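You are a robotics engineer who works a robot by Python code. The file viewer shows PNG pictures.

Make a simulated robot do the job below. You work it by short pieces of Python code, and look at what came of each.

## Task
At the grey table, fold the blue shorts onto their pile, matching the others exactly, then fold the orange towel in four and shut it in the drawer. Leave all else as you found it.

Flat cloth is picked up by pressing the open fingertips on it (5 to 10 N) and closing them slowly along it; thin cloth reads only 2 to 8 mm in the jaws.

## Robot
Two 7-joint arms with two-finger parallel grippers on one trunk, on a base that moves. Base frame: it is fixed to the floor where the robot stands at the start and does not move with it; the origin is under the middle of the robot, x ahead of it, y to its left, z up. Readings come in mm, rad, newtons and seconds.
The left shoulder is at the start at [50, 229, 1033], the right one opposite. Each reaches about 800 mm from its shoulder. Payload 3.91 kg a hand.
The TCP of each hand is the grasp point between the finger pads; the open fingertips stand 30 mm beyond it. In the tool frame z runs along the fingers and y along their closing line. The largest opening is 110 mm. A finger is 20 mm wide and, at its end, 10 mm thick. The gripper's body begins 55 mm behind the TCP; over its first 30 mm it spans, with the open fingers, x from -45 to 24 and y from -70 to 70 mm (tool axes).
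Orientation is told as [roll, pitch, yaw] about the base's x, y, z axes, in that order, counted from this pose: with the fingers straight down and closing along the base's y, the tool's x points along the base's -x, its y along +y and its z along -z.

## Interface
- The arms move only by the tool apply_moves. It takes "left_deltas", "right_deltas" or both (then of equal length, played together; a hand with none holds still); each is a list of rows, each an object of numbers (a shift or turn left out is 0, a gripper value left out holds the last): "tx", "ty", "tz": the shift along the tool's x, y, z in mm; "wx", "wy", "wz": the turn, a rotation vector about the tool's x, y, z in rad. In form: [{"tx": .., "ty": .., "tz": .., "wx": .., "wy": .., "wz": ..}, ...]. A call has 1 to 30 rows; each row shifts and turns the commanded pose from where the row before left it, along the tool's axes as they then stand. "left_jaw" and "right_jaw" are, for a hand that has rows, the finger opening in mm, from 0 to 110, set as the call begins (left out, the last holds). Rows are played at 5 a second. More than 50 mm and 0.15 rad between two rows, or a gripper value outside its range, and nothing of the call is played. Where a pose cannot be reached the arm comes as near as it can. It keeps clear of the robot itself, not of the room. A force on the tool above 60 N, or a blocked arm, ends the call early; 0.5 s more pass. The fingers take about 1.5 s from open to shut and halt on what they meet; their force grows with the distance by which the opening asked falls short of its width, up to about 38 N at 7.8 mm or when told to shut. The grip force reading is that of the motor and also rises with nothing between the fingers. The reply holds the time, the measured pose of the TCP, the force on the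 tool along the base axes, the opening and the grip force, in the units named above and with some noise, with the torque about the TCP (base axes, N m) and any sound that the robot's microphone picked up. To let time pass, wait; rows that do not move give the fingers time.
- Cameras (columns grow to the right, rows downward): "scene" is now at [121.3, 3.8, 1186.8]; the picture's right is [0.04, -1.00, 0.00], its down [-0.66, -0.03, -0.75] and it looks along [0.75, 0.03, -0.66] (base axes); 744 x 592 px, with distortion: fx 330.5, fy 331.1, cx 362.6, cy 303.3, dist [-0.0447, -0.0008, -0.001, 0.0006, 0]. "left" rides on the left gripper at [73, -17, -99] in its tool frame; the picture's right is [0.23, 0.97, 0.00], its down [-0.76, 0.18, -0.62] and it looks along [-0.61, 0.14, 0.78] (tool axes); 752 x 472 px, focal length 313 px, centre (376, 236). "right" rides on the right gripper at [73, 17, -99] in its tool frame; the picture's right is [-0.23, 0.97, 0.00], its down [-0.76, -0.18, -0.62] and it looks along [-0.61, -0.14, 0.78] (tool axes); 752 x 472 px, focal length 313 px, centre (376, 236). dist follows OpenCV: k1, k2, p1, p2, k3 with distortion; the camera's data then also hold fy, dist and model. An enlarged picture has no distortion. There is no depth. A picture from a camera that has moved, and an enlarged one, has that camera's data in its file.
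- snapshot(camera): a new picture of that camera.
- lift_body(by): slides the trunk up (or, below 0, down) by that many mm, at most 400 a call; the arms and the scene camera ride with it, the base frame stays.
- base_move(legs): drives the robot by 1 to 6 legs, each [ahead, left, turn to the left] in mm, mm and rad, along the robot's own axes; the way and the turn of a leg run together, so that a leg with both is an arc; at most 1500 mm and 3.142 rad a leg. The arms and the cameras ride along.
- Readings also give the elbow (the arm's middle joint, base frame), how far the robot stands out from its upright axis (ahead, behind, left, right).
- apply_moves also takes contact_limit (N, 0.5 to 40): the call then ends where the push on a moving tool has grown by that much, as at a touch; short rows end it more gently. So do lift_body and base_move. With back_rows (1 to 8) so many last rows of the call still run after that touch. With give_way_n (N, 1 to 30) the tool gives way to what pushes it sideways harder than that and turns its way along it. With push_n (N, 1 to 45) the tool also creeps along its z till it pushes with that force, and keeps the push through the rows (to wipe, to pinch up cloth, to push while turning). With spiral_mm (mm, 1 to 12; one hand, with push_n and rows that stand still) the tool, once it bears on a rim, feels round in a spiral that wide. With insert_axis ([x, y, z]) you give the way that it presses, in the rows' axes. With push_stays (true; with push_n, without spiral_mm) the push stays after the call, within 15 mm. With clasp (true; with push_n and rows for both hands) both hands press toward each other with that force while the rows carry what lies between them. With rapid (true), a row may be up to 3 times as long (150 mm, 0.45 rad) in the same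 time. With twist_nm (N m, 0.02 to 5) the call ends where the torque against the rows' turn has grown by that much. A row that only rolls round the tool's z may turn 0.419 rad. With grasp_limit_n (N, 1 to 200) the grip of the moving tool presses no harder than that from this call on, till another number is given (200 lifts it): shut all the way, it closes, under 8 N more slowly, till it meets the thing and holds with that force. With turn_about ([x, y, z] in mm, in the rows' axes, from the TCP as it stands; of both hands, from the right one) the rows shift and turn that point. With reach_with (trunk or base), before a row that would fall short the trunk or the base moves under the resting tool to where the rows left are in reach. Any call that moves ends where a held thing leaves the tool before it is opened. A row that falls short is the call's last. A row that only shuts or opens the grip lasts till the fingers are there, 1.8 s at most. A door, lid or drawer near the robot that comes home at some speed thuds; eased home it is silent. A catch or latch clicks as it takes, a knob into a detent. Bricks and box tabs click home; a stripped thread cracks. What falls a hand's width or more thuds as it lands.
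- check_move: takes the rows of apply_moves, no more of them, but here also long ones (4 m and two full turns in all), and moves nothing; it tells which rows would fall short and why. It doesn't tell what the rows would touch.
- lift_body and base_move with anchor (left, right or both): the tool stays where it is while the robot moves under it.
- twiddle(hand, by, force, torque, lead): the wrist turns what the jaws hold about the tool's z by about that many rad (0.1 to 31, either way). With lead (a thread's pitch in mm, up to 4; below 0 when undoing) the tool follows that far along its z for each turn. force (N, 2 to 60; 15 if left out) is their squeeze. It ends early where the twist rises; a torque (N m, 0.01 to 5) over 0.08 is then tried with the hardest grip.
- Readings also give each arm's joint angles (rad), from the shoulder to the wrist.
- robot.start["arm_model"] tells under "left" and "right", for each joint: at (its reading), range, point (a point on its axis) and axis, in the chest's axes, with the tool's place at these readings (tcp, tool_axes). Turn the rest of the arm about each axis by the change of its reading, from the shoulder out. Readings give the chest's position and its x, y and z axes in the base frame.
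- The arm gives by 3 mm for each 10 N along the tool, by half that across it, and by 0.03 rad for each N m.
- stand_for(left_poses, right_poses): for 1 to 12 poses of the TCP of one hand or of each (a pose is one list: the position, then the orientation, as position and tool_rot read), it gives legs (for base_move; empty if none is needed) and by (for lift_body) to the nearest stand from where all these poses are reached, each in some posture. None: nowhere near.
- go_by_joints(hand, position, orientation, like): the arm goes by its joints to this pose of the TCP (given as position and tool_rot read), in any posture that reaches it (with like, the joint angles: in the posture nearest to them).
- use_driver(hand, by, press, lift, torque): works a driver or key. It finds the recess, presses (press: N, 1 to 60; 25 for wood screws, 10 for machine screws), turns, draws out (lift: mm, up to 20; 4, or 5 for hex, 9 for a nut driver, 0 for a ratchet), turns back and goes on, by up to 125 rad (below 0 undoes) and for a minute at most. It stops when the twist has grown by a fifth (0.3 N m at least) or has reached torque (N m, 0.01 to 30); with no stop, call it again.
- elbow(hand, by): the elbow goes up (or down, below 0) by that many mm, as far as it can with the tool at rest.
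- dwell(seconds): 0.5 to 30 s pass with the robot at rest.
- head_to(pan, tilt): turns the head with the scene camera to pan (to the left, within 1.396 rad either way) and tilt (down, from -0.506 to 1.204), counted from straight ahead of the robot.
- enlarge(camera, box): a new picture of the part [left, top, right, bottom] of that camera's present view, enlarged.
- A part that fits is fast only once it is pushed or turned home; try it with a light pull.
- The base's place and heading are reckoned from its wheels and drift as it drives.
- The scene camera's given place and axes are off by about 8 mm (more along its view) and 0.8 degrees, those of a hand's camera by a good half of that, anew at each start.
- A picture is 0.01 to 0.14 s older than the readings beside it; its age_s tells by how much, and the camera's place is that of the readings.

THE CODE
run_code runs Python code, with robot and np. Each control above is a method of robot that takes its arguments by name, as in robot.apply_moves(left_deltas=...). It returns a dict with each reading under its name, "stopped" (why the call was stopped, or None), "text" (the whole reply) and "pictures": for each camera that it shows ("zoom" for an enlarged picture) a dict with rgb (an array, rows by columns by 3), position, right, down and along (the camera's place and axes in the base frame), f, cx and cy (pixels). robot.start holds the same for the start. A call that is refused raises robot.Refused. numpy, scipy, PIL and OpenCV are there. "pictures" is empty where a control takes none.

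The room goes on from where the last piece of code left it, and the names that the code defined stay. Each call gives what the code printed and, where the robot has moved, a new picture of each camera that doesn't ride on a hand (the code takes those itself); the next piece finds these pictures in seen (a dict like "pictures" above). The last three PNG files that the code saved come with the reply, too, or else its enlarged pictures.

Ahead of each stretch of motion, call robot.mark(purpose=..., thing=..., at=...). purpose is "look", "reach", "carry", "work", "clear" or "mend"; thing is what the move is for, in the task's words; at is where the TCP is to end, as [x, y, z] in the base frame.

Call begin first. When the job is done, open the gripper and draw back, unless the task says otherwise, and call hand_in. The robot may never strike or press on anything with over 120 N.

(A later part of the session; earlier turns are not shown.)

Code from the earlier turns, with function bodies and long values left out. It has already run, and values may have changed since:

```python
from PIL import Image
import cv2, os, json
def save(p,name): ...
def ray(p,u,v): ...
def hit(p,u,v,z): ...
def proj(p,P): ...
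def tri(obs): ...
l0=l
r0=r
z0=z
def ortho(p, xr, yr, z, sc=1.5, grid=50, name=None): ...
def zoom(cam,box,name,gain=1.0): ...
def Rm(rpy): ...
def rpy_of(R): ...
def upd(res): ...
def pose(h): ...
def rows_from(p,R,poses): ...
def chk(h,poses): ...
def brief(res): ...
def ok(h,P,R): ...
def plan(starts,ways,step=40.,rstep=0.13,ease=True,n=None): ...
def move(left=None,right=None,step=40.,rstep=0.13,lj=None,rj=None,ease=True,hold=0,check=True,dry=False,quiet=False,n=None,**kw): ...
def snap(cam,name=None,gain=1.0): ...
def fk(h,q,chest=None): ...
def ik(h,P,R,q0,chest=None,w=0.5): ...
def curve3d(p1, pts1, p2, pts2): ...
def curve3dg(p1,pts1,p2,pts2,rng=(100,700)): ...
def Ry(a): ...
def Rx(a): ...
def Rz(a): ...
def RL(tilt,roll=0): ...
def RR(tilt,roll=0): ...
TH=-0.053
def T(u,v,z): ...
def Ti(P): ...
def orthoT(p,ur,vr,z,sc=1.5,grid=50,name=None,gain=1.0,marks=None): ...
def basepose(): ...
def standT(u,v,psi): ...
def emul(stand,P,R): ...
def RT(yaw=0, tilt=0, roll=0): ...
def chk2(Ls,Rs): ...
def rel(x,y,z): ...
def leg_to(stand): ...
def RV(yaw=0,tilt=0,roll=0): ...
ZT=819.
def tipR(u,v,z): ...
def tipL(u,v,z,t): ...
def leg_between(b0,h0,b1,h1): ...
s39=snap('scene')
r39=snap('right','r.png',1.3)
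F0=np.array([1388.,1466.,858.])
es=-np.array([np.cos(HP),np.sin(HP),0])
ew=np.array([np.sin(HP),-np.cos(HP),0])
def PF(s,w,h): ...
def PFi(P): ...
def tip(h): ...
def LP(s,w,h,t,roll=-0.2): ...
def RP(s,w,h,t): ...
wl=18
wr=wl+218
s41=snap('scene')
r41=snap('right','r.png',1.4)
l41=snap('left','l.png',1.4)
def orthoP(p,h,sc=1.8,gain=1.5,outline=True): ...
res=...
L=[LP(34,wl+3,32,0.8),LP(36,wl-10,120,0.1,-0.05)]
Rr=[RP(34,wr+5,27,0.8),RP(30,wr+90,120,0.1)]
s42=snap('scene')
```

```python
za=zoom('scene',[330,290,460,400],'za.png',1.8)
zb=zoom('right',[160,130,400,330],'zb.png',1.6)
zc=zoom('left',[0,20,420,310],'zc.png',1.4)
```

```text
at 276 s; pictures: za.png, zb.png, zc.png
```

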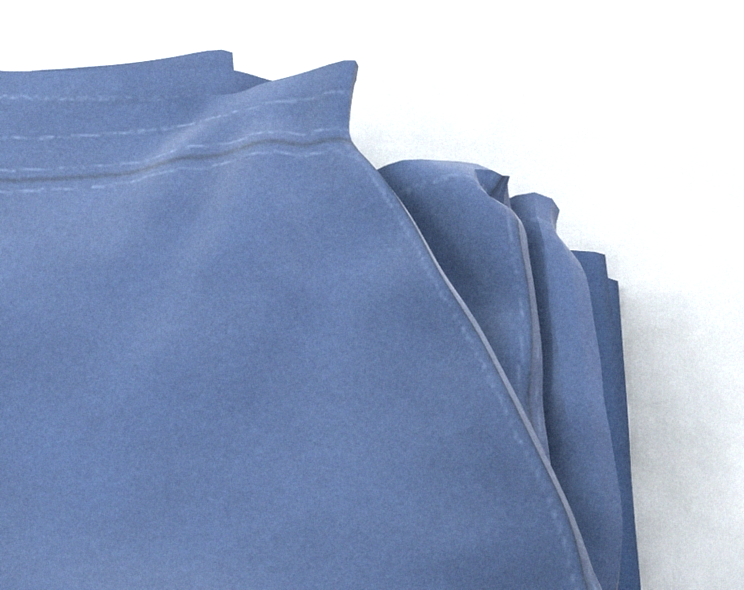

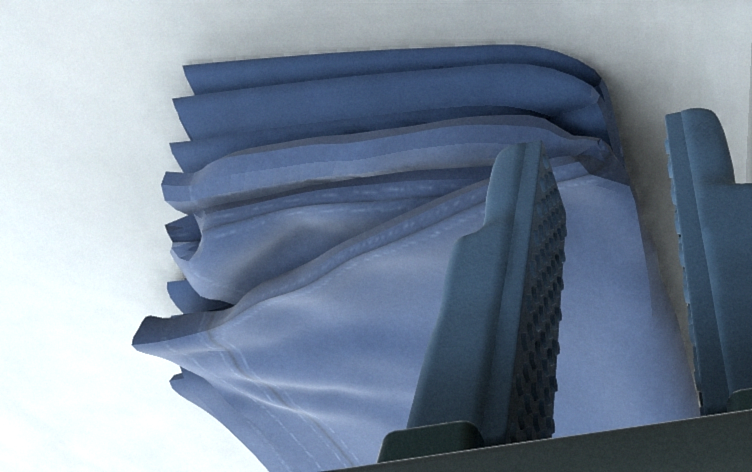

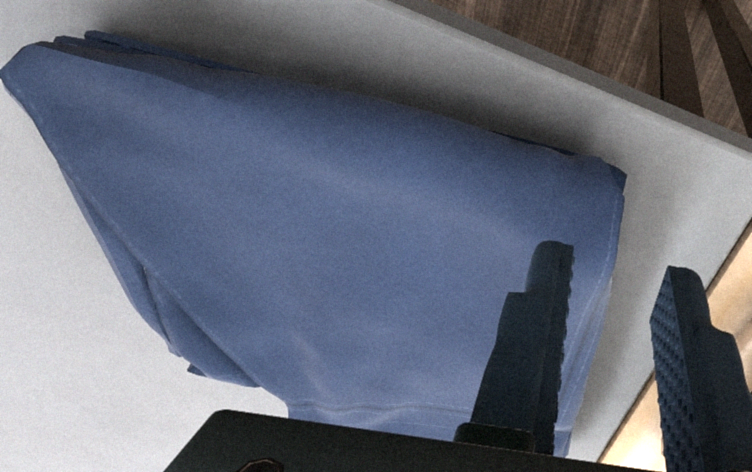

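```python
for nm,o_ in [('BR',[(z0,654,468),(l0,93,180),(r0,487,215)]),('TR',[(z0,657,402),(l0,2,245),(r0,511,272)]),('BL',[(z0,368,449),(l0,425,253)])]:
    P,e=tri(o_); print(nm,Ti(P),e)
b,h=basepose()
S3=standT(-300,-590,0)
W=[(b,h),((775,1865,0),-1.55),((375,1500,0),-0.05),S3]
legs=[leg_between(*W[i],*W[i+1]) for i in range(3)]; print(legs)
robot.mark(purpose='reach',thing='orange towel',at=[float(x) for x in T(30,-420,1006)])
res=upd(robot.base_move(legs=legs)); brief(res)
s43=snap('scene')
orthoT(s43,(-100,720),(-950,-200),ZT+2,sc=1.2,gain=1.0,name='o0.png');
```

```text
BR [  -9.76 -811.69  663.61] [[-1.5, 2.7], [-3.0, 5.6], [-0.9, -2.2]]
TR [  -5.84 -813.5   780.78] [[0.5, 3.1], [-2.5, 5.4], [0.6, -1.0]]
BL [ -38.08 -391.06  693.08] [[-1.9, 1.8], [-2.1, 1.9]]
[[-65.29449699467199, -421.53169455048476, -0.09200000000000008], [-18.537359759255345, -595.5211363563707, 1.5], [96.18558746637142, -1280.0251928896362, -0.0029999999999999957]]
t 296.4 stopped None
  left [721.9, 328.6, 1005.5] [-0.047, -0.098, -0.085] F [0.0, 0.1, 0.0] gap 25.5 0.0 elb [640.1, 619.0, 1105.0]
  right [700.4, 10.1, 1006.7] [-0.099, -0.002, 1.484] F [0.2, 0.1, 0.2] gap 23.7 0.0 elb [582.0, -272.0, 1213.1]
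  base [372.6, 213.1, -0.07] chest z 1255.5
   ['cut short: leg 2']
at 296 s; pictures: scene, o0.png
```

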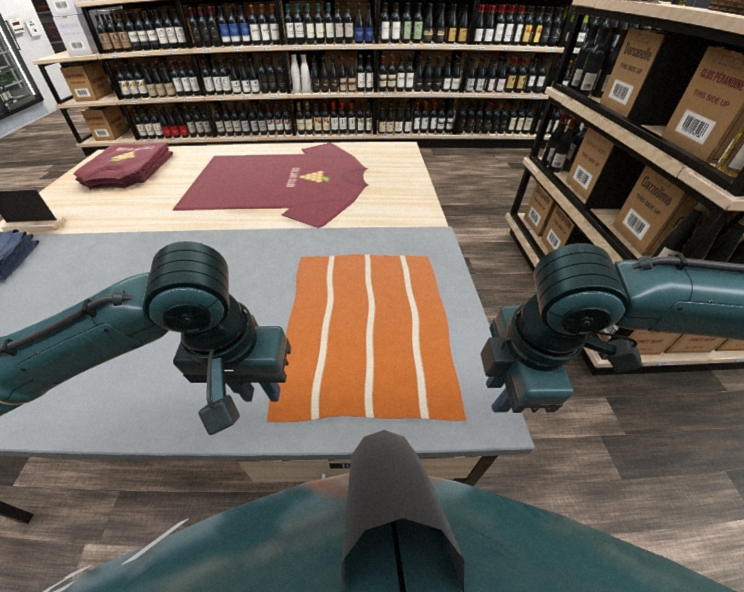

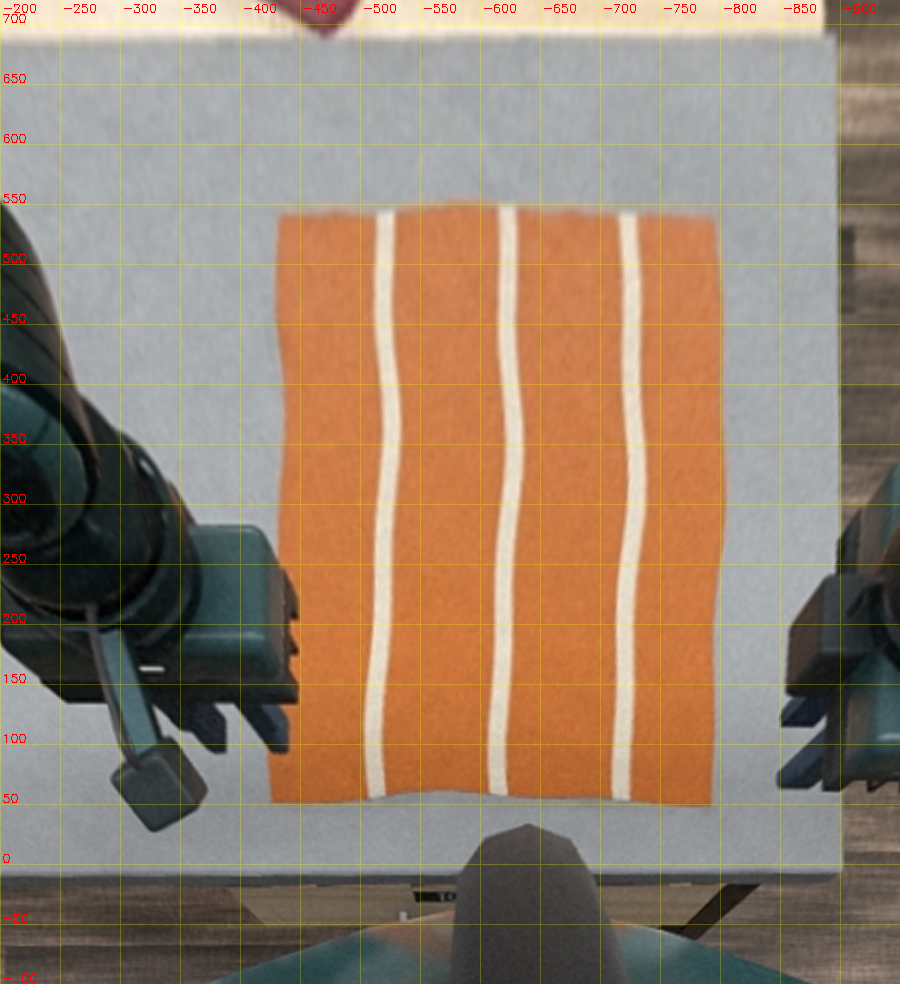

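```python
RLt=RV(-np.pi/2,0); RRt=RV(np.pi/2,0)
robot.mark(purpose='reach',thing='orange towel',at=[float(x) for x in T(296,-455,851)])
print(Ti(basepose()[0]))
print(chk2([(T(296,-440,1000),RLt),(T(296,-455,850),RLt)],[(T(296,-790,1000),RRt),(T(296,-775,850),RRt)]))
move(left=[(T(290,-435,1000),RLt)],right=[(T(290,-795,1000),RRt)],lj=44,rj=44,step=35,hold=1)
l44=snap('left','l.png'); r44=snap('right','r.png')
a=orthoT(l44,(-20,600),(-850,-380),ZT+2,sc=1.4); b_=orthoT(r44,(-20,600),(-850,-380),ZT+2,sc=1.4)
Image.fromarray(np.hstack([a,b_])).save('o0.png')
```

```text
[-332.33 -595.34    0.  ]
left hand would fall short: row 2 (row 2: the arm is stretched; short by 20.0 mm and 0.0 rad; the last pose is in reach with the trunk moved by -50.0 mm; with reach_with the robot looks for a place from which the rows are in reach)
right hand would fall short: row 2 (row 2: the arm is stretched; short by 34.0 mm and 0.0 rad; the last pose is in reach with the trunk moved by -50.0 mm; with reach_with the robot looks for a place from which the rows are in reach)
t 300.5 stopped None
  left [1002.7, 339.0, 999.6] [0.0, -0.004, -1.626] F [-0.2, 0.2, 0.1] gap 43.7 0.1 elb [737.9, 482.1, 1189.0]
  right [983.3, -20.0, 1000.4] [-0.002, 0.002, 1.515] F [0.2, 0.4, 0.1] gap 43.7 0.1 elb [699.0, -114.0, 1216.0]
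  base [372.7, 213.2, -0.07] chest z 1254.6
   ["left joints allow a turn about the tool's z of: [1.92, -4.189]", "right joints allow a turn about the tool's z of: [4.189, -1.745]"]
at 301 s; pictures: scene, l.png, r.png, o0.png
```

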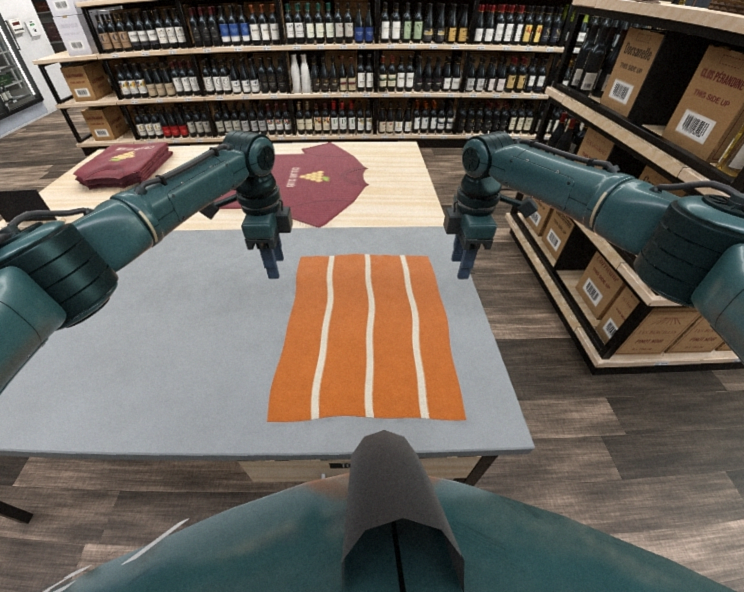

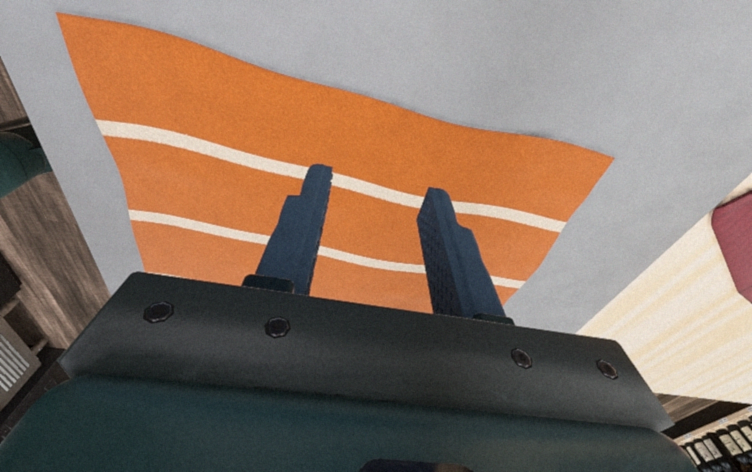

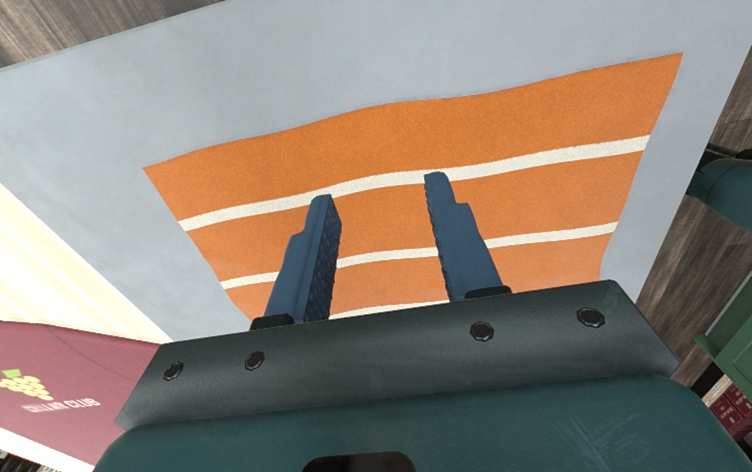

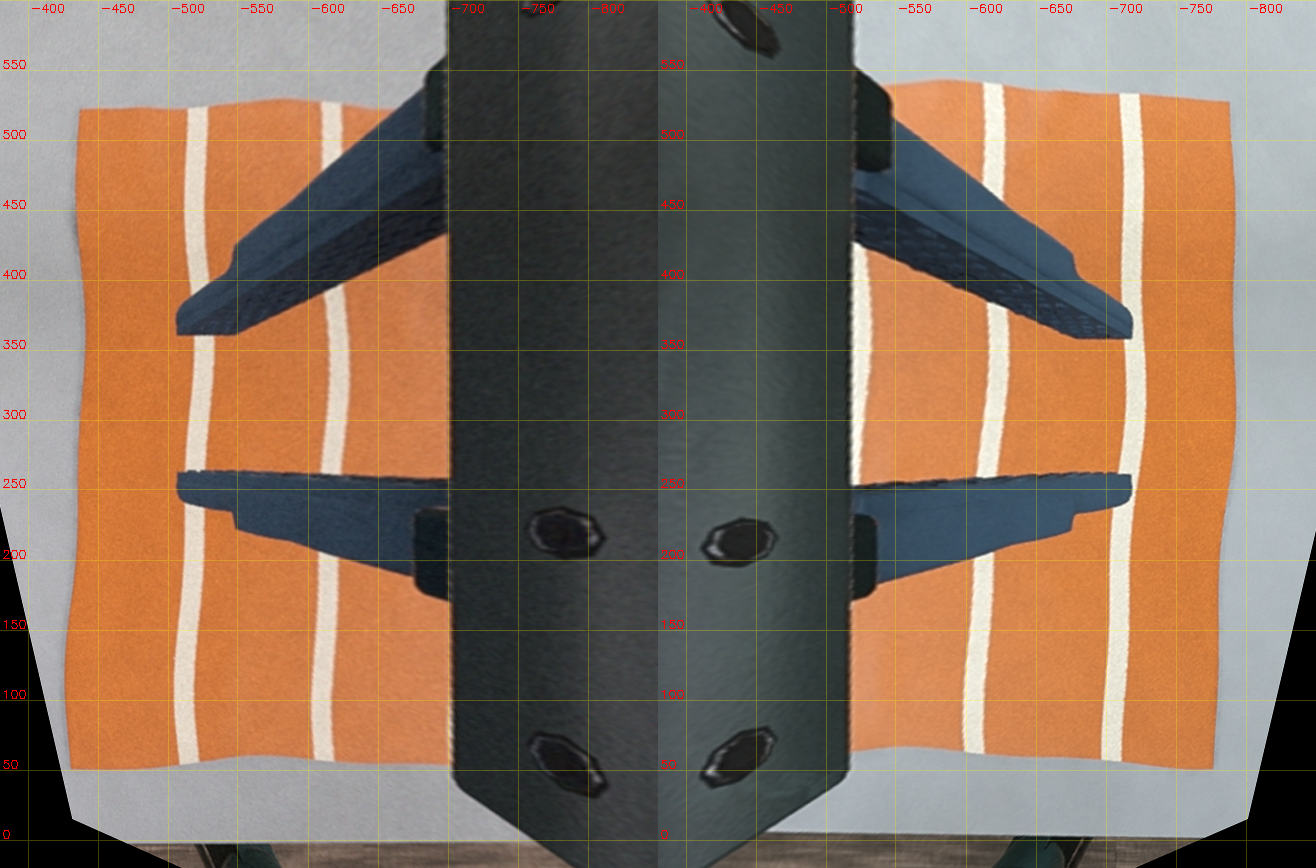

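```python
res=upd(robot.base_move(legs=[[55,0,0]])); print(Ti(basepose()[0]),res['stopped'])
L=[(T(292,-455,900),RLt),(T(288,-459,858),RLt)]; Rr=[(T(293,-774,900),RRt),(T(289,-770,858),RRt)]
move(left=L,right=Rr,step=25,quiet=True)
l45=snap('left'); r45=snap('right')
a=orthoT(l45,(200,380),(-560,-380),ZT+2,sc=3); b_=orthoT(r45,(200,380),(-850,-670),ZT+2,sc=3)
Image.fromarray(np.hstack([a,b_])).save('o0.png')
print(Ti(pose('left')[0]),Ti(pose('right')[0]))
```

```text
[-278.61 -598.      0.  ] None
[ 287.99 -458.39  858.  ] [ 289.08 -769.67  858.5 ]
at 304 s; pictures: scene, o0.png
```

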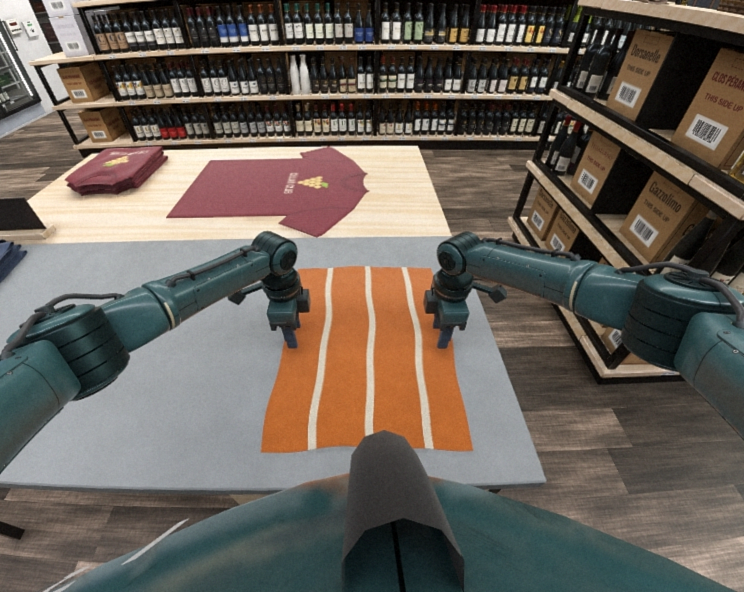

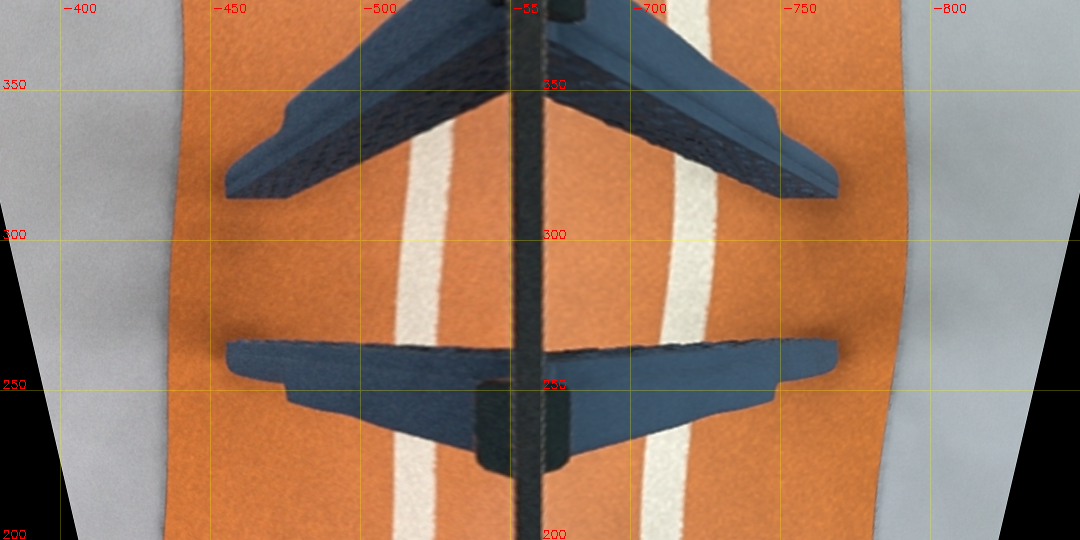

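```python
still=lambda n:[dict(tx=0.)]*n
res=upd(robot.apply_moves(left_deltas=still(7),right_deltas=still(7),push_n=7)); brief(res)
res=upd(robot.apply_moves(left_deltas=still(8),right_deltas=still(8),left_jaw=0,right_jaw=0,push_n=7,grasp_limit_n=40)); brief(res)
l46=snap('left','l.png'); r46=snap('right','r.png')
```

```text
t 305.3 stopped None
  left [998.9, 316.7, 847.5] [0.0, -0.005, -1.626] F [-0.2, 0.7, 7.2] gap 43.7 0.0 elb [761.0, 485.8, 1108.0]
  right [983.8, 6.0, 851.8] [-0.002, 0.005, 1.515] F [-0.8, -0.4, 7.7] gap 43.7 0.2 elb [732.0, -121.9, 1141.2]
  base [426.4, 207.6, -0.076] chest z 1254.4
   ["left joints allow a turn about the tool's z of: [2.094, -4.538]", "right joints allow a turn about the tool's z of: [4.014, -1.92]"]
t 311.9 stopped None
  left [998.8, 316.2, 847.4] [0.004, -0.002, -1.628] F [-1.5, -0.3, 7.0] gap 2.2 37.9 elb [761.0, 485.8, 1108.0]
  right [984.0, 6.2, 851.8] [-0.009, -0.002, 1.513] F [0.0, 0.8, 6.9] gap 4.1 5.0 elb [731.1, -124.1, 1141.1]
  base [426.3, 207.6, -0.076] chest z 1254.4
   ["left joints allow a turn about the tool's z of: [2.094, -4.538]", "right joints allow a turn about the tool's z of: [4.014, -1.92]"]
at 312 s; pictures: scene, l.png, r.png
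```

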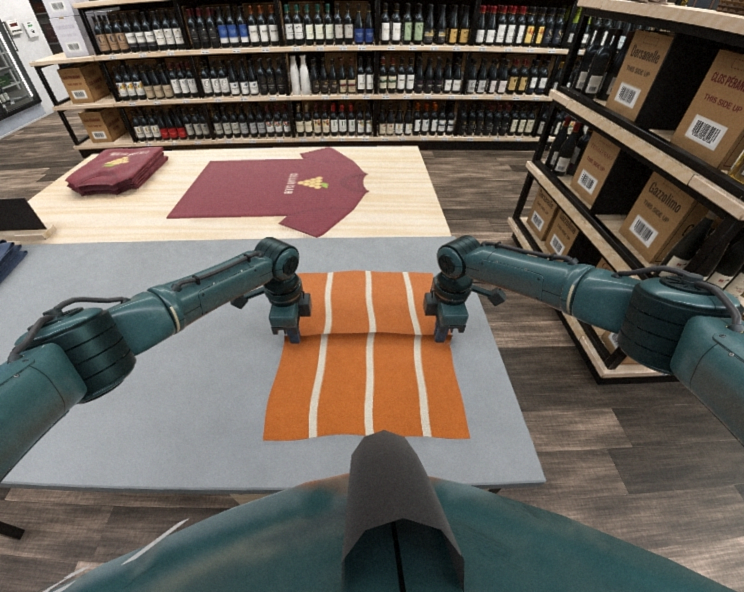

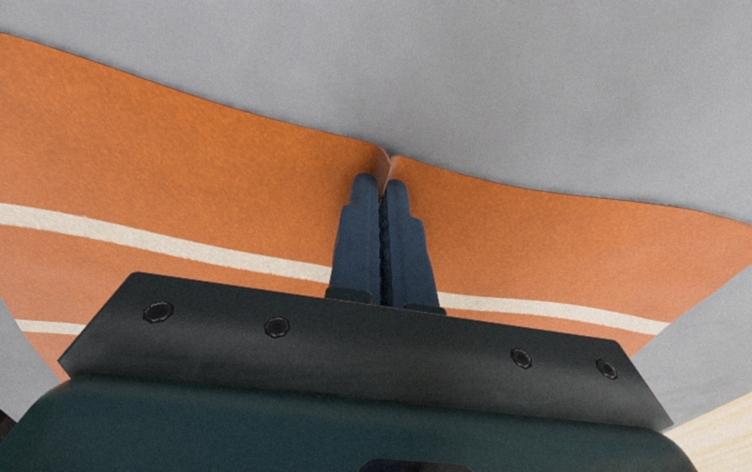

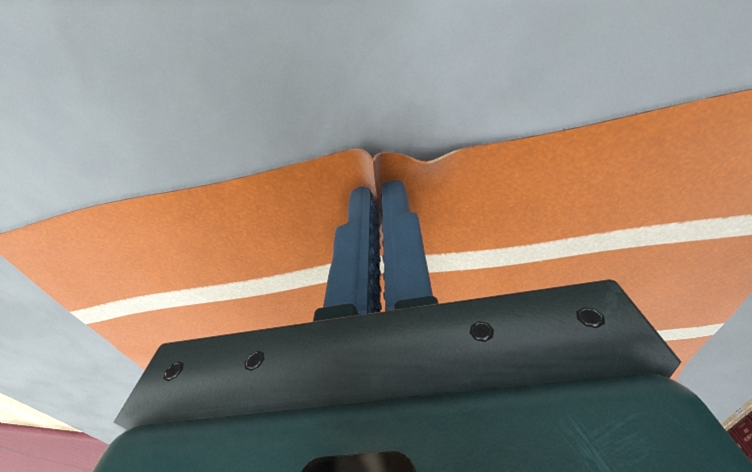

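```python
robot.mark(purpose='work',thing='orange towel',at=[float(x) for x in T(280,-614,1100)])
def TL(u,v,z,t,yaw=0):
    R=Rz(TH+yaw)@Ry(-t)@Rm([0,0,-np.pi/2]); return (T(u,v,z)-R[:,2]*30,R)
def TR(u,v,z,t,yaw=0):
    R=Rz(TH+yaw)@Ry(-t)@Rm([0,0,np.pi/2]); return (T(u,v,z+4)-R[:,2]*30,R)
move(left=[TL(288,-458,900,0.05),TL(280,-457,1075,0.3)],right=[TR(289,-770,900,0.05),TR(281,-771,1075,0.3)],step=25,hold=1)
l47=snap('left','l.png'); r47=snap('right','r.png')
vc=-305; hw=157
for S4p in [(-285,-95,-0.55),(-285,-95,-0.45)]:
    S4=standT(*S4p)
    path=[(280,1075,0.5),(262,1030,0.55),(165,935,0.6),(95,872,0.75),(60,842,0.85)]
    Ls=[emul(S4,*TL(u,vc+hw,z,t)) for u,z,t in path]; Rs=[emul(S4,*TR(u,vc-hw,z,t)) for u,z,t in path]
    print(S4p,'lay',chk2(Ls,Rs)[:400])
    Ls=[emul(S4,T(250,vc,z),RV(0,0.1)) for z in (950,850)]; Rs=[emul(S4,T(62,vc,z),RV(0,0.0)) for z in (950,850)]
    print('pinch2',chk2(Ls,Rs)[:400])
    Rh=Rz(TH)@Ry(-0.9)@Rm([0,0,np.pi/2])
    Rs=[emul(S4,T(u,-580,z),Rh) for u,z in ((-150,900),(-120,770),(-55,716),(-200,716),(-360,716))]
    print('handle',chk2(None,Rs)[:400])
```

```text
t 314.7 stopped None
  left [983.1, 319.4, 1101.4] [0.297, -0.004, -1.623] F [-0.1, -3.2, -0.3] gap 2.2 37.5 elb [769.1, 563.0, 1197.0]
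  right [968.3, 6.4, 1104.1] [-0.291, 0.003, 1.52] F [0.5, 3.2, -0.2] gap 2.2 38.1 elb [710.0, -208.1, 1252.0]
  base [426.3, 207.6, -0.076] chest z 1254.8
   ["left joints allow a turn about the tool's z of: [2.443, -3.84]", "right joints allow a turn about the tool's z of: [3.665, -2.269]"]
(-285, -95, -0.55) lay every row is in reach
pinch2 every row is in reach
handle every row is in reach
(-285, -95, -0.45) lay every row is in reach
pinch2 every row is in reach
handle every row is in reach
at 316 s; pictures: scene, l.png, r.png
```

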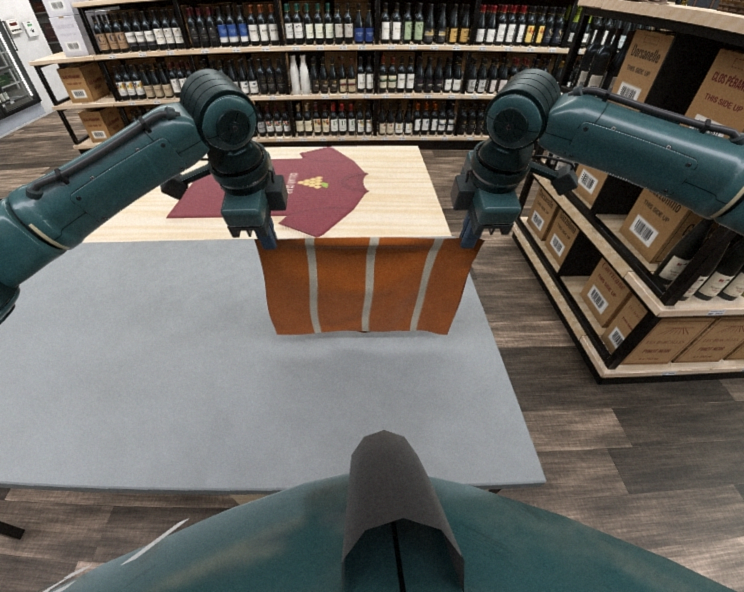

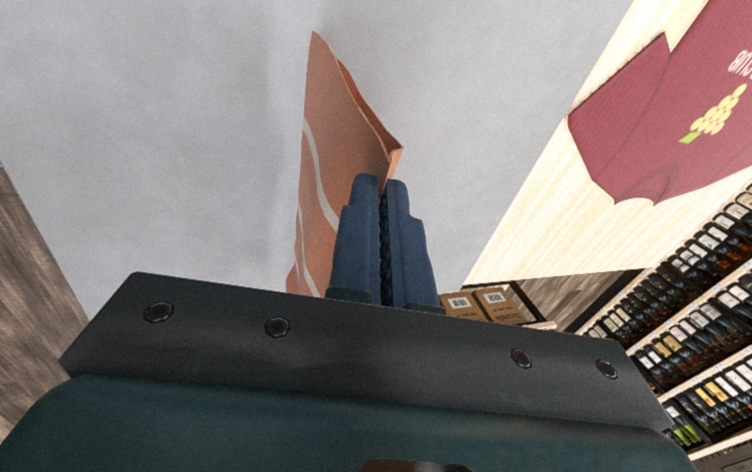

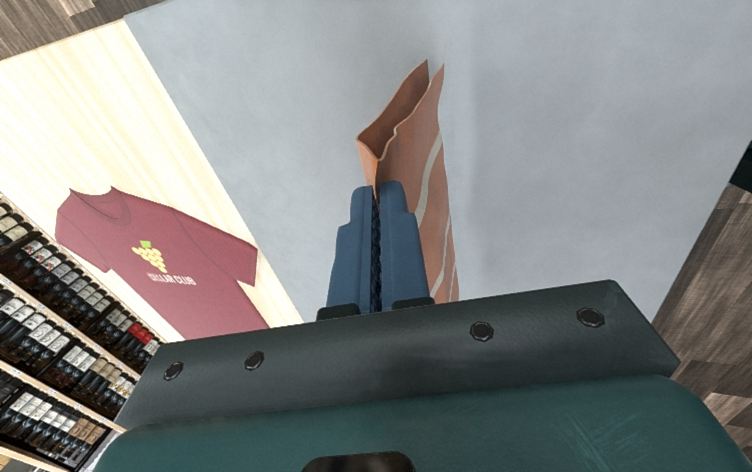

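```python
S4=standT(-285,-95,-0.52)
hw=155.5
robot.mark(purpose='work',thing='orange towel',at=[float(x) for x in TR(60,vc-hw,842,0.85)[0]])
res=upd(robot.base_move(legs=[leg_to(S4)])); brief(res); print(Ti(basepose()[0]))
print(Ti(tip('left')),Ti(tip('right')))
s48=snap('scene')
orthoT(s48,(-100,720),(-950,100),ZT,sc=0.9,gain=1.0,name='o0.png');
```

```text
t 320.8 stopped None
  left [990.1, 554.1, 1101.2] [0.298, -0.004, -2.105] F [-1.3, -2.5, -0.3] gap 2.2 37.7 elb [912.8, 870.0, 1197.1]
  right [831.8, 284.1, 1104.5] [-0.291, 0.002, 1.04] F [1.9, 2.4, 0.1] gap 2.2 38.0 elb [501.9, 212.8, 1252.1]
  base [446.6, 713.1, -0.553] chest z 1254.8
[-284.92  -92.12    0.  ]
[ 273.48 -226.01 1074.43] [ 129.57 -503.86 1077.68]
at 322 s; pictures: scene, o0.png
```

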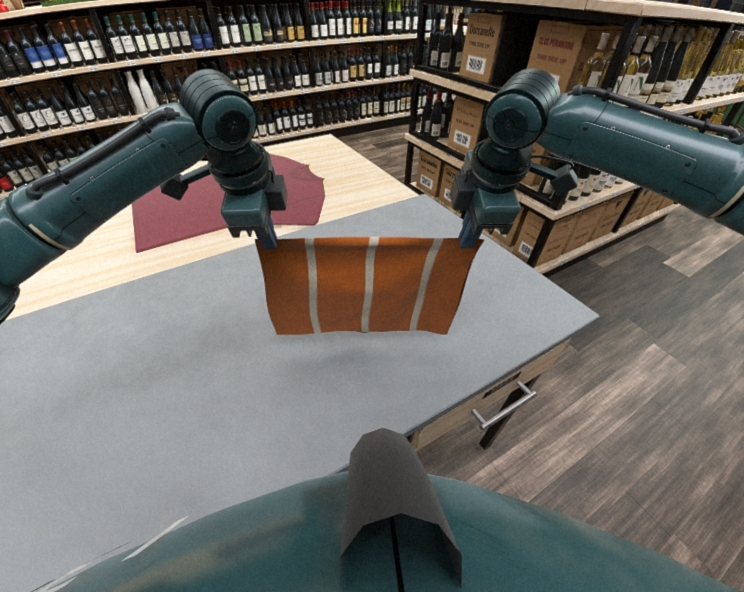

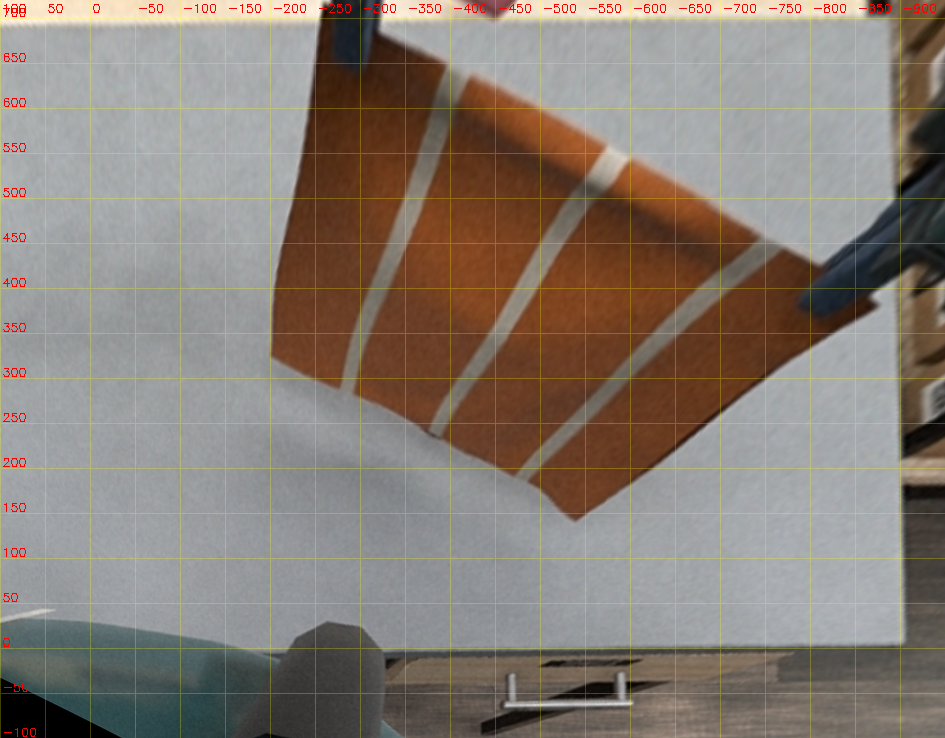

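```python
path=[(312,1068,0.55),(296,1030,0.58),(180,935,0.62),(100,872,0.75),(62,842,0.85)]
L=[TL(u,vc+hw,z,t) for u,z,t in path]; Rr=[TR(u,vc-hw,z,t) for u,z,t in path]
move(left=L,right=Rr,step=22,hold=1)
l49=snap('left','l.png'); r49=snap('right','r.png'); s49=snap('scene')
orthoT(s49,(-50,400),(-560,-60),ZT+3,sc=1.6,gain=1.0,name='o0.png');
```

```text
t 327.6 stopped None
  left [766.7, 638.5, 861.8] [0.85, 0.0, -1.623] F [0.0, -0.6, -0.1] gap 2.2 38.2 elb [807.0, 883.1, 1015.9]
  right [750.3, 327.6, 866.0] [-0.846, 0.002, 1.52] F [0.8, 0.7, 0.0] gap 2.2 38.3 elb [356.2, 219.9, 1109.2]
  base [446.6, 713.0, -0.553] chest z 1255.5
   ["left joints allow a turn about the tool's z of: [4.363, -2.269]", "right joints allow a turn about the tool's z of: [4.538, -3.665]"]
at 328 s; pictures: scene, l.png, r.png, o0.png
```

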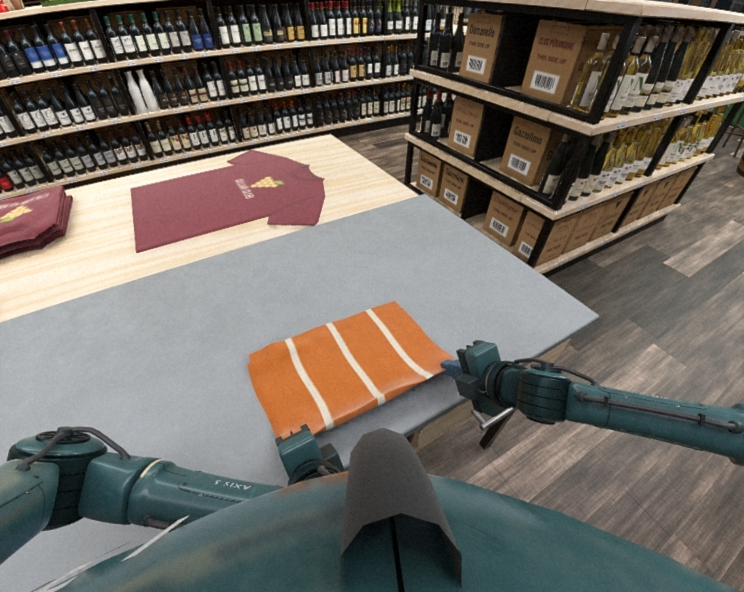

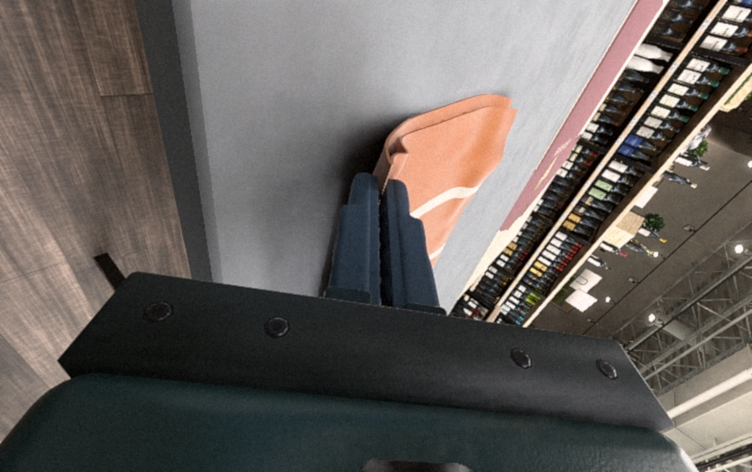

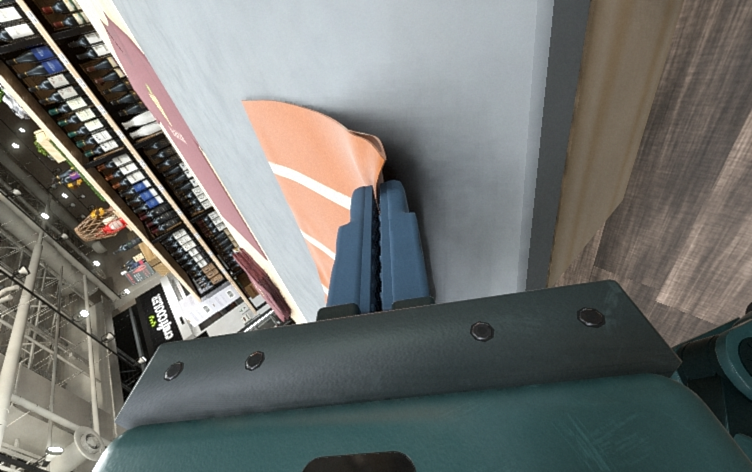

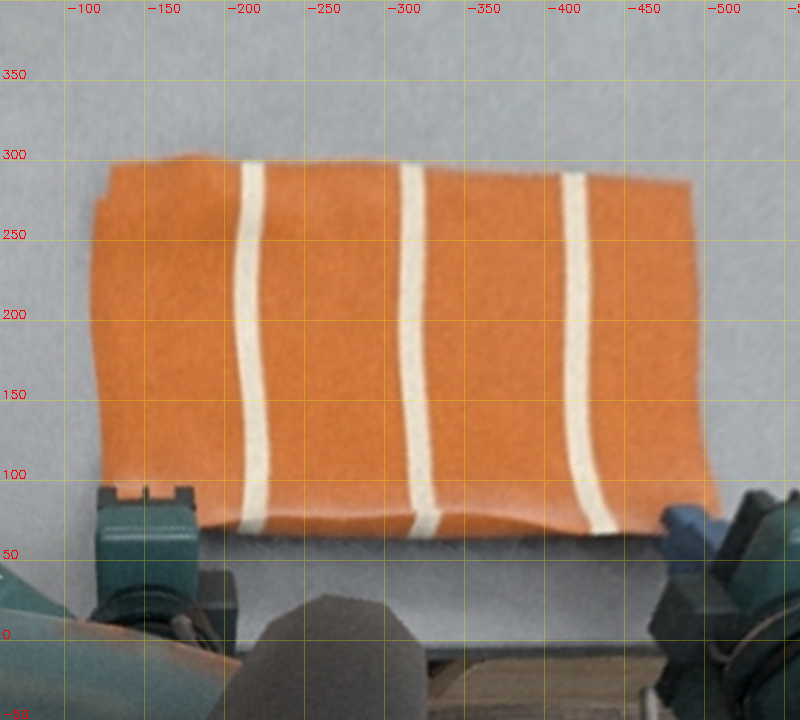

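```python
za=zoom('scene',[235,315,335,395],'za.png',1.0)
zb=zoom('left',[420,70,540,190],'zb.png',1.0)
zc=zoom('right',[220,80,400,200],'zc.png',0.9)
```

```text
at 328 s; pictures: za.png, zb.png, zc.png
```

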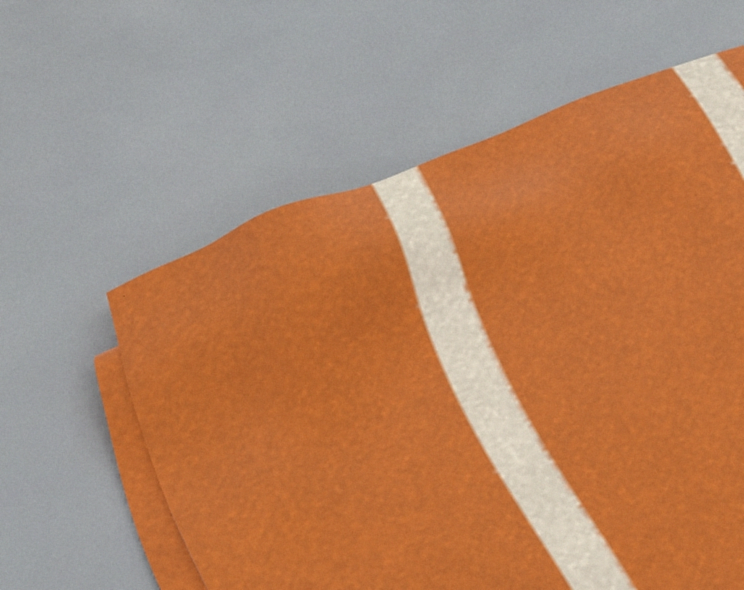

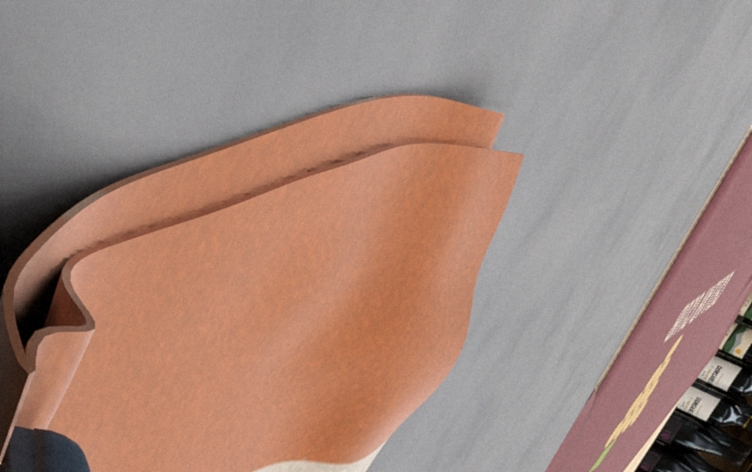

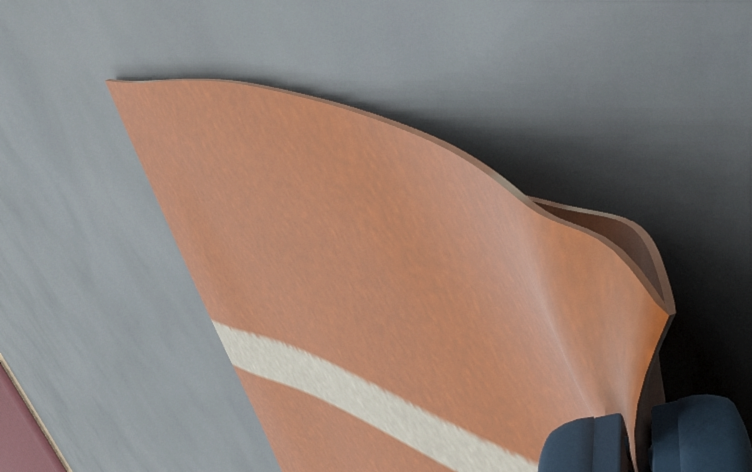

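```python
move(left=[TL(34,vc+hw,838,0.85)],right=[TR(34,vc-hw,838,0.85)],step=10,quiet=True)
robot.mark(purpose='clear',thing='orange towel',at=[float(x) for x in TR(-15,vc-hw,880,0.85)[0]])
res=upd(robot.apply_moves(left_deltas=still(3),right_deltas=still(3),left_jaw=18,right_jaw=18,grasp_limit_n=200)); brief(res)
move(left=[TL(-2,vc+hw,844,0.8),TL(10,vc+hw+15,900,0.35)],right=[TR(-2,vc-hw,844,0.85),TR(-40,vc-hw-25,880,0.88)],step=15,hold=1)
l50=snap('left','l.png'); r50=snap('right','r.png'); s50=snap('scene')
orthoT(s50,(-50,400),(-560,-60),ZT+3,sc=1.6,gain=1.0,name='o0.png');
```

```text
t 329.9 stopped None
  left [740.8, 640.1, 857.7] [0.85, 0.0, -1.623] F [-0.1, -0.5, -0.4] gap 18.1 0.1 elb [760.0, 901.0, 983.9]
  right [723.5, 329.4, 861.2] [-0.856, 0.001, 1.512] F [0.6, 0.7, 0.3] gap 18.1 0.1 elb [332.0, 220.9, 1109.1]
  base [446.5, 713.0, -0.553] chest z 1254.4
   ["left joints allow a turn about the tool's z of: [3.316, -1.047]", "right joints allow a turn about the tool's z of: [4.712, -3.491]"]
NOT MOVED left hand would fall short: row 3, 7, 8, 9 (row 3: the arm would meet the robot's body; short by 8.0 mm and 0.017 rad; another posture of the arm reaches the last pose; with reach_with the robot looks for a place from which the rows are in reach)
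Traceback (most recent call last):
  File "code98", line 5, in <module>
    move(left=[TL(-2,vc+hw,844,0.8),TL(10,vc+hw+15,900,0.35)],right=[TR(-2,vc-hw,844,0.85),TR(-40,vc-hw-25,880,0.88)],step=15,hold=1)
    ~~~~^^^^^^^^^^^^^^^^^^^^^^^^^^^^^^^^^^^^^^^^^^^^^^^^^^^^^^^^^^^^^^^^^^^^^^^^^^^^^^^^^^^^^^^^^^^^^^^^^^^^^^^^^^^^^^^^^^^^^^^^^^^^^
  File "code14", line 44, in move
    print('NOT MOVED',c['text']); raise RuntimeError('reach')
                                  ^^^^^^^^^^^^^^^^^^^^^^^^^^^
RuntimeError: reach
at 330 s; pictures: scene
```

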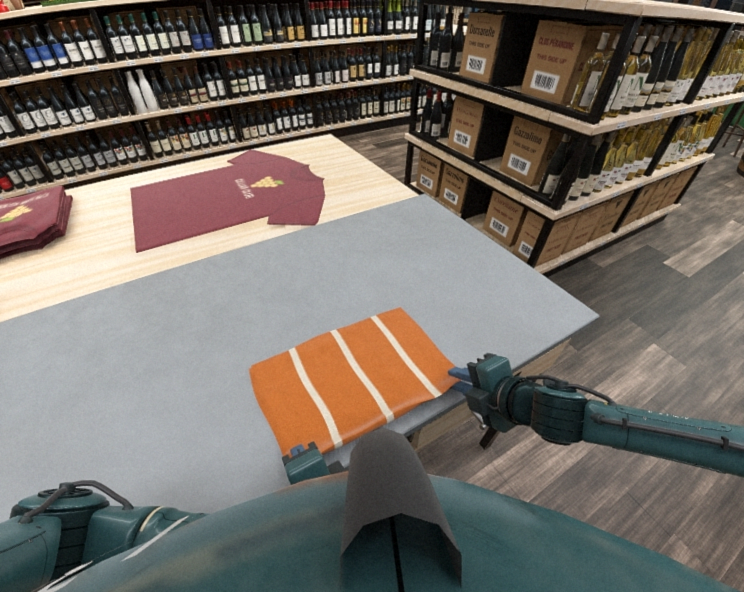

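```python
L=[TL(30,vc+hw+42,840,0.72),TL(90,vc+hw+70,930,0.25)]; Rr=[TR(-2,vc-hw,844,0.85),TR(-50,vc-hw-35,880,0.88)]
move(left=L,right=Rr,step=15,hold=1)
l50=snap('left','l.png'); r50=snap('right','r.png'); s50=snap('scene')
orthoT(s50,(-50,400),(-560,-60),ZT+3,sc=1.6,gain=1.0,name='o0.png');
```

```text
t 333.2 stopped None
  left [813.5, 706.4, 959.9] [0.251, -0.002, -1.623] F [-0.1, -0.1, -0.4] gap 18.1 0.0 elb [834.0, 993.2, 1071.0]
  right [636.9, 299.4, 903.5] [-0.878, -0.009, 1.52] F [0.6, 0.7, -0.1] gap 18.1 0.0 elb [250.1, 215.0, 1180.9]
  base [446.5, 713.0, -0.553] chest z 1254.3
   ["left joints allow a turn about the tool's z of: [3.491, -2.967]", "right joints allow a turn about the tool's z of: [5.411, -3.316]"]
at 333 s; pictures: scene, l.png, r.png, o0.png
```

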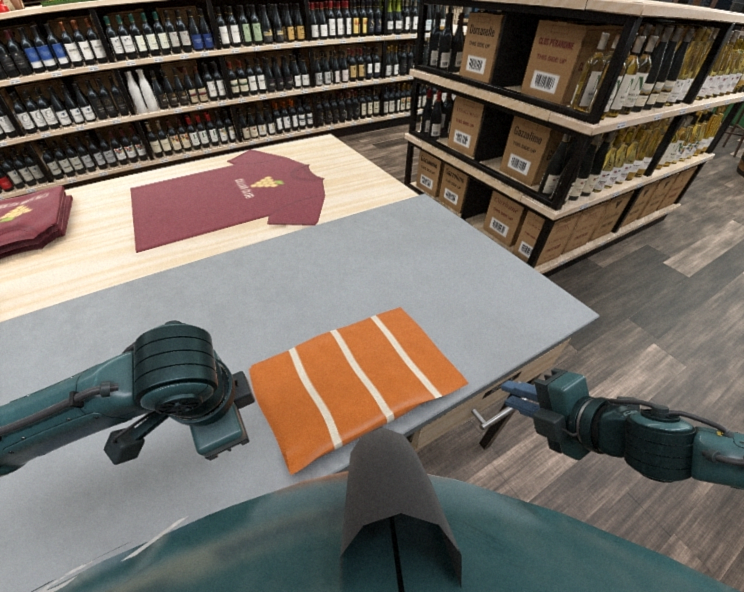

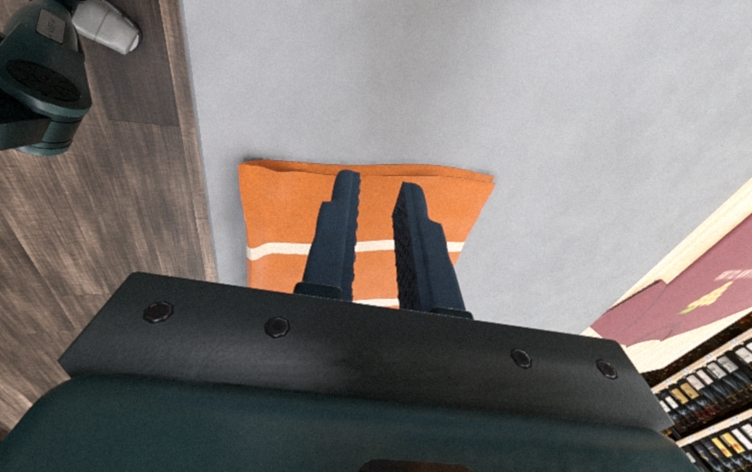

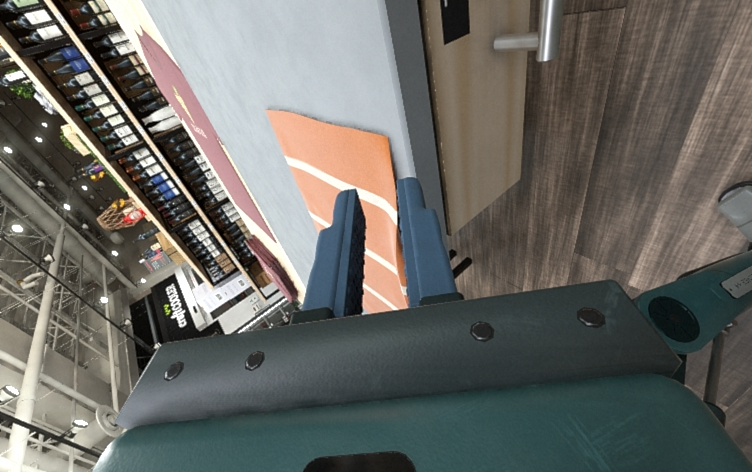

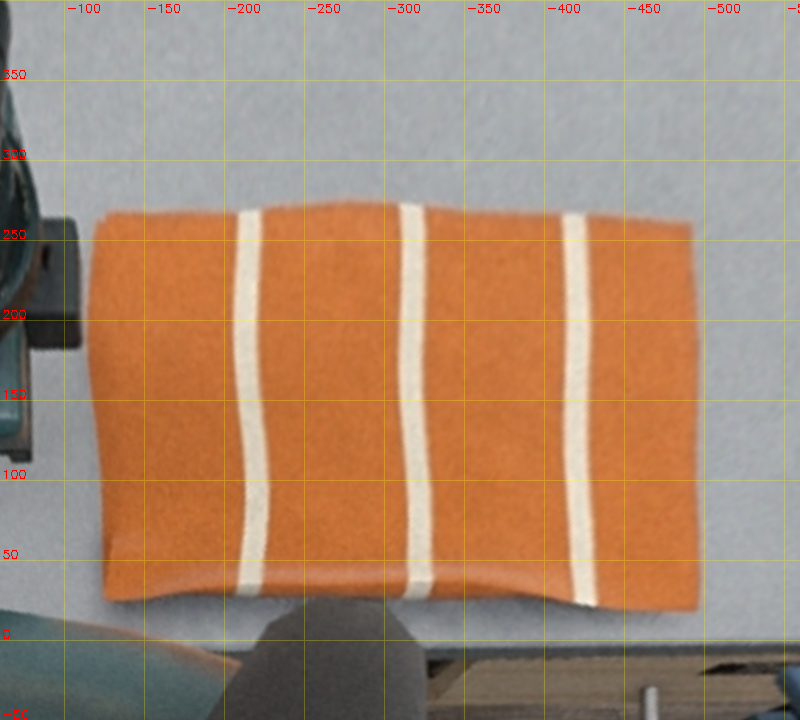

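```python
zh=zoom('scene',[455,360,555,440],'za.png',1.3)
zr=zoom('right',[420,0,600,110],'zb.png',1.2)
for nm,o_ in [('bar left end',[(r50,547,60),(s50,484,427)]),('post base',[(r50,495,43),(s50,474,411)]),('front low left',[(r50,520,179),(s50,417,450)])]:
    P,e=tri(o_); print(nm,Ti(P),e)
print(Ti(hit(s48,534,393,712)),Ti(hit(s48,484,427,712)))
```

```text
bar left end [ -48.61 -507.24  736.51] [[0.7, 0.2], [-0.1, -0.2]]
post base [  -8.64 -516.92  730.81] [[2.0, 0.6], [-0.1, -0.7]]
front low left [  -4.37 -376.72  679.56] [[1.6, 0.5], [-0.2, -0.8]]
[ -39.7  -680.25  712.  ] [ -43.82 -520.6   712.  ]
at 333 s; pictures: za.png, zb.png
```

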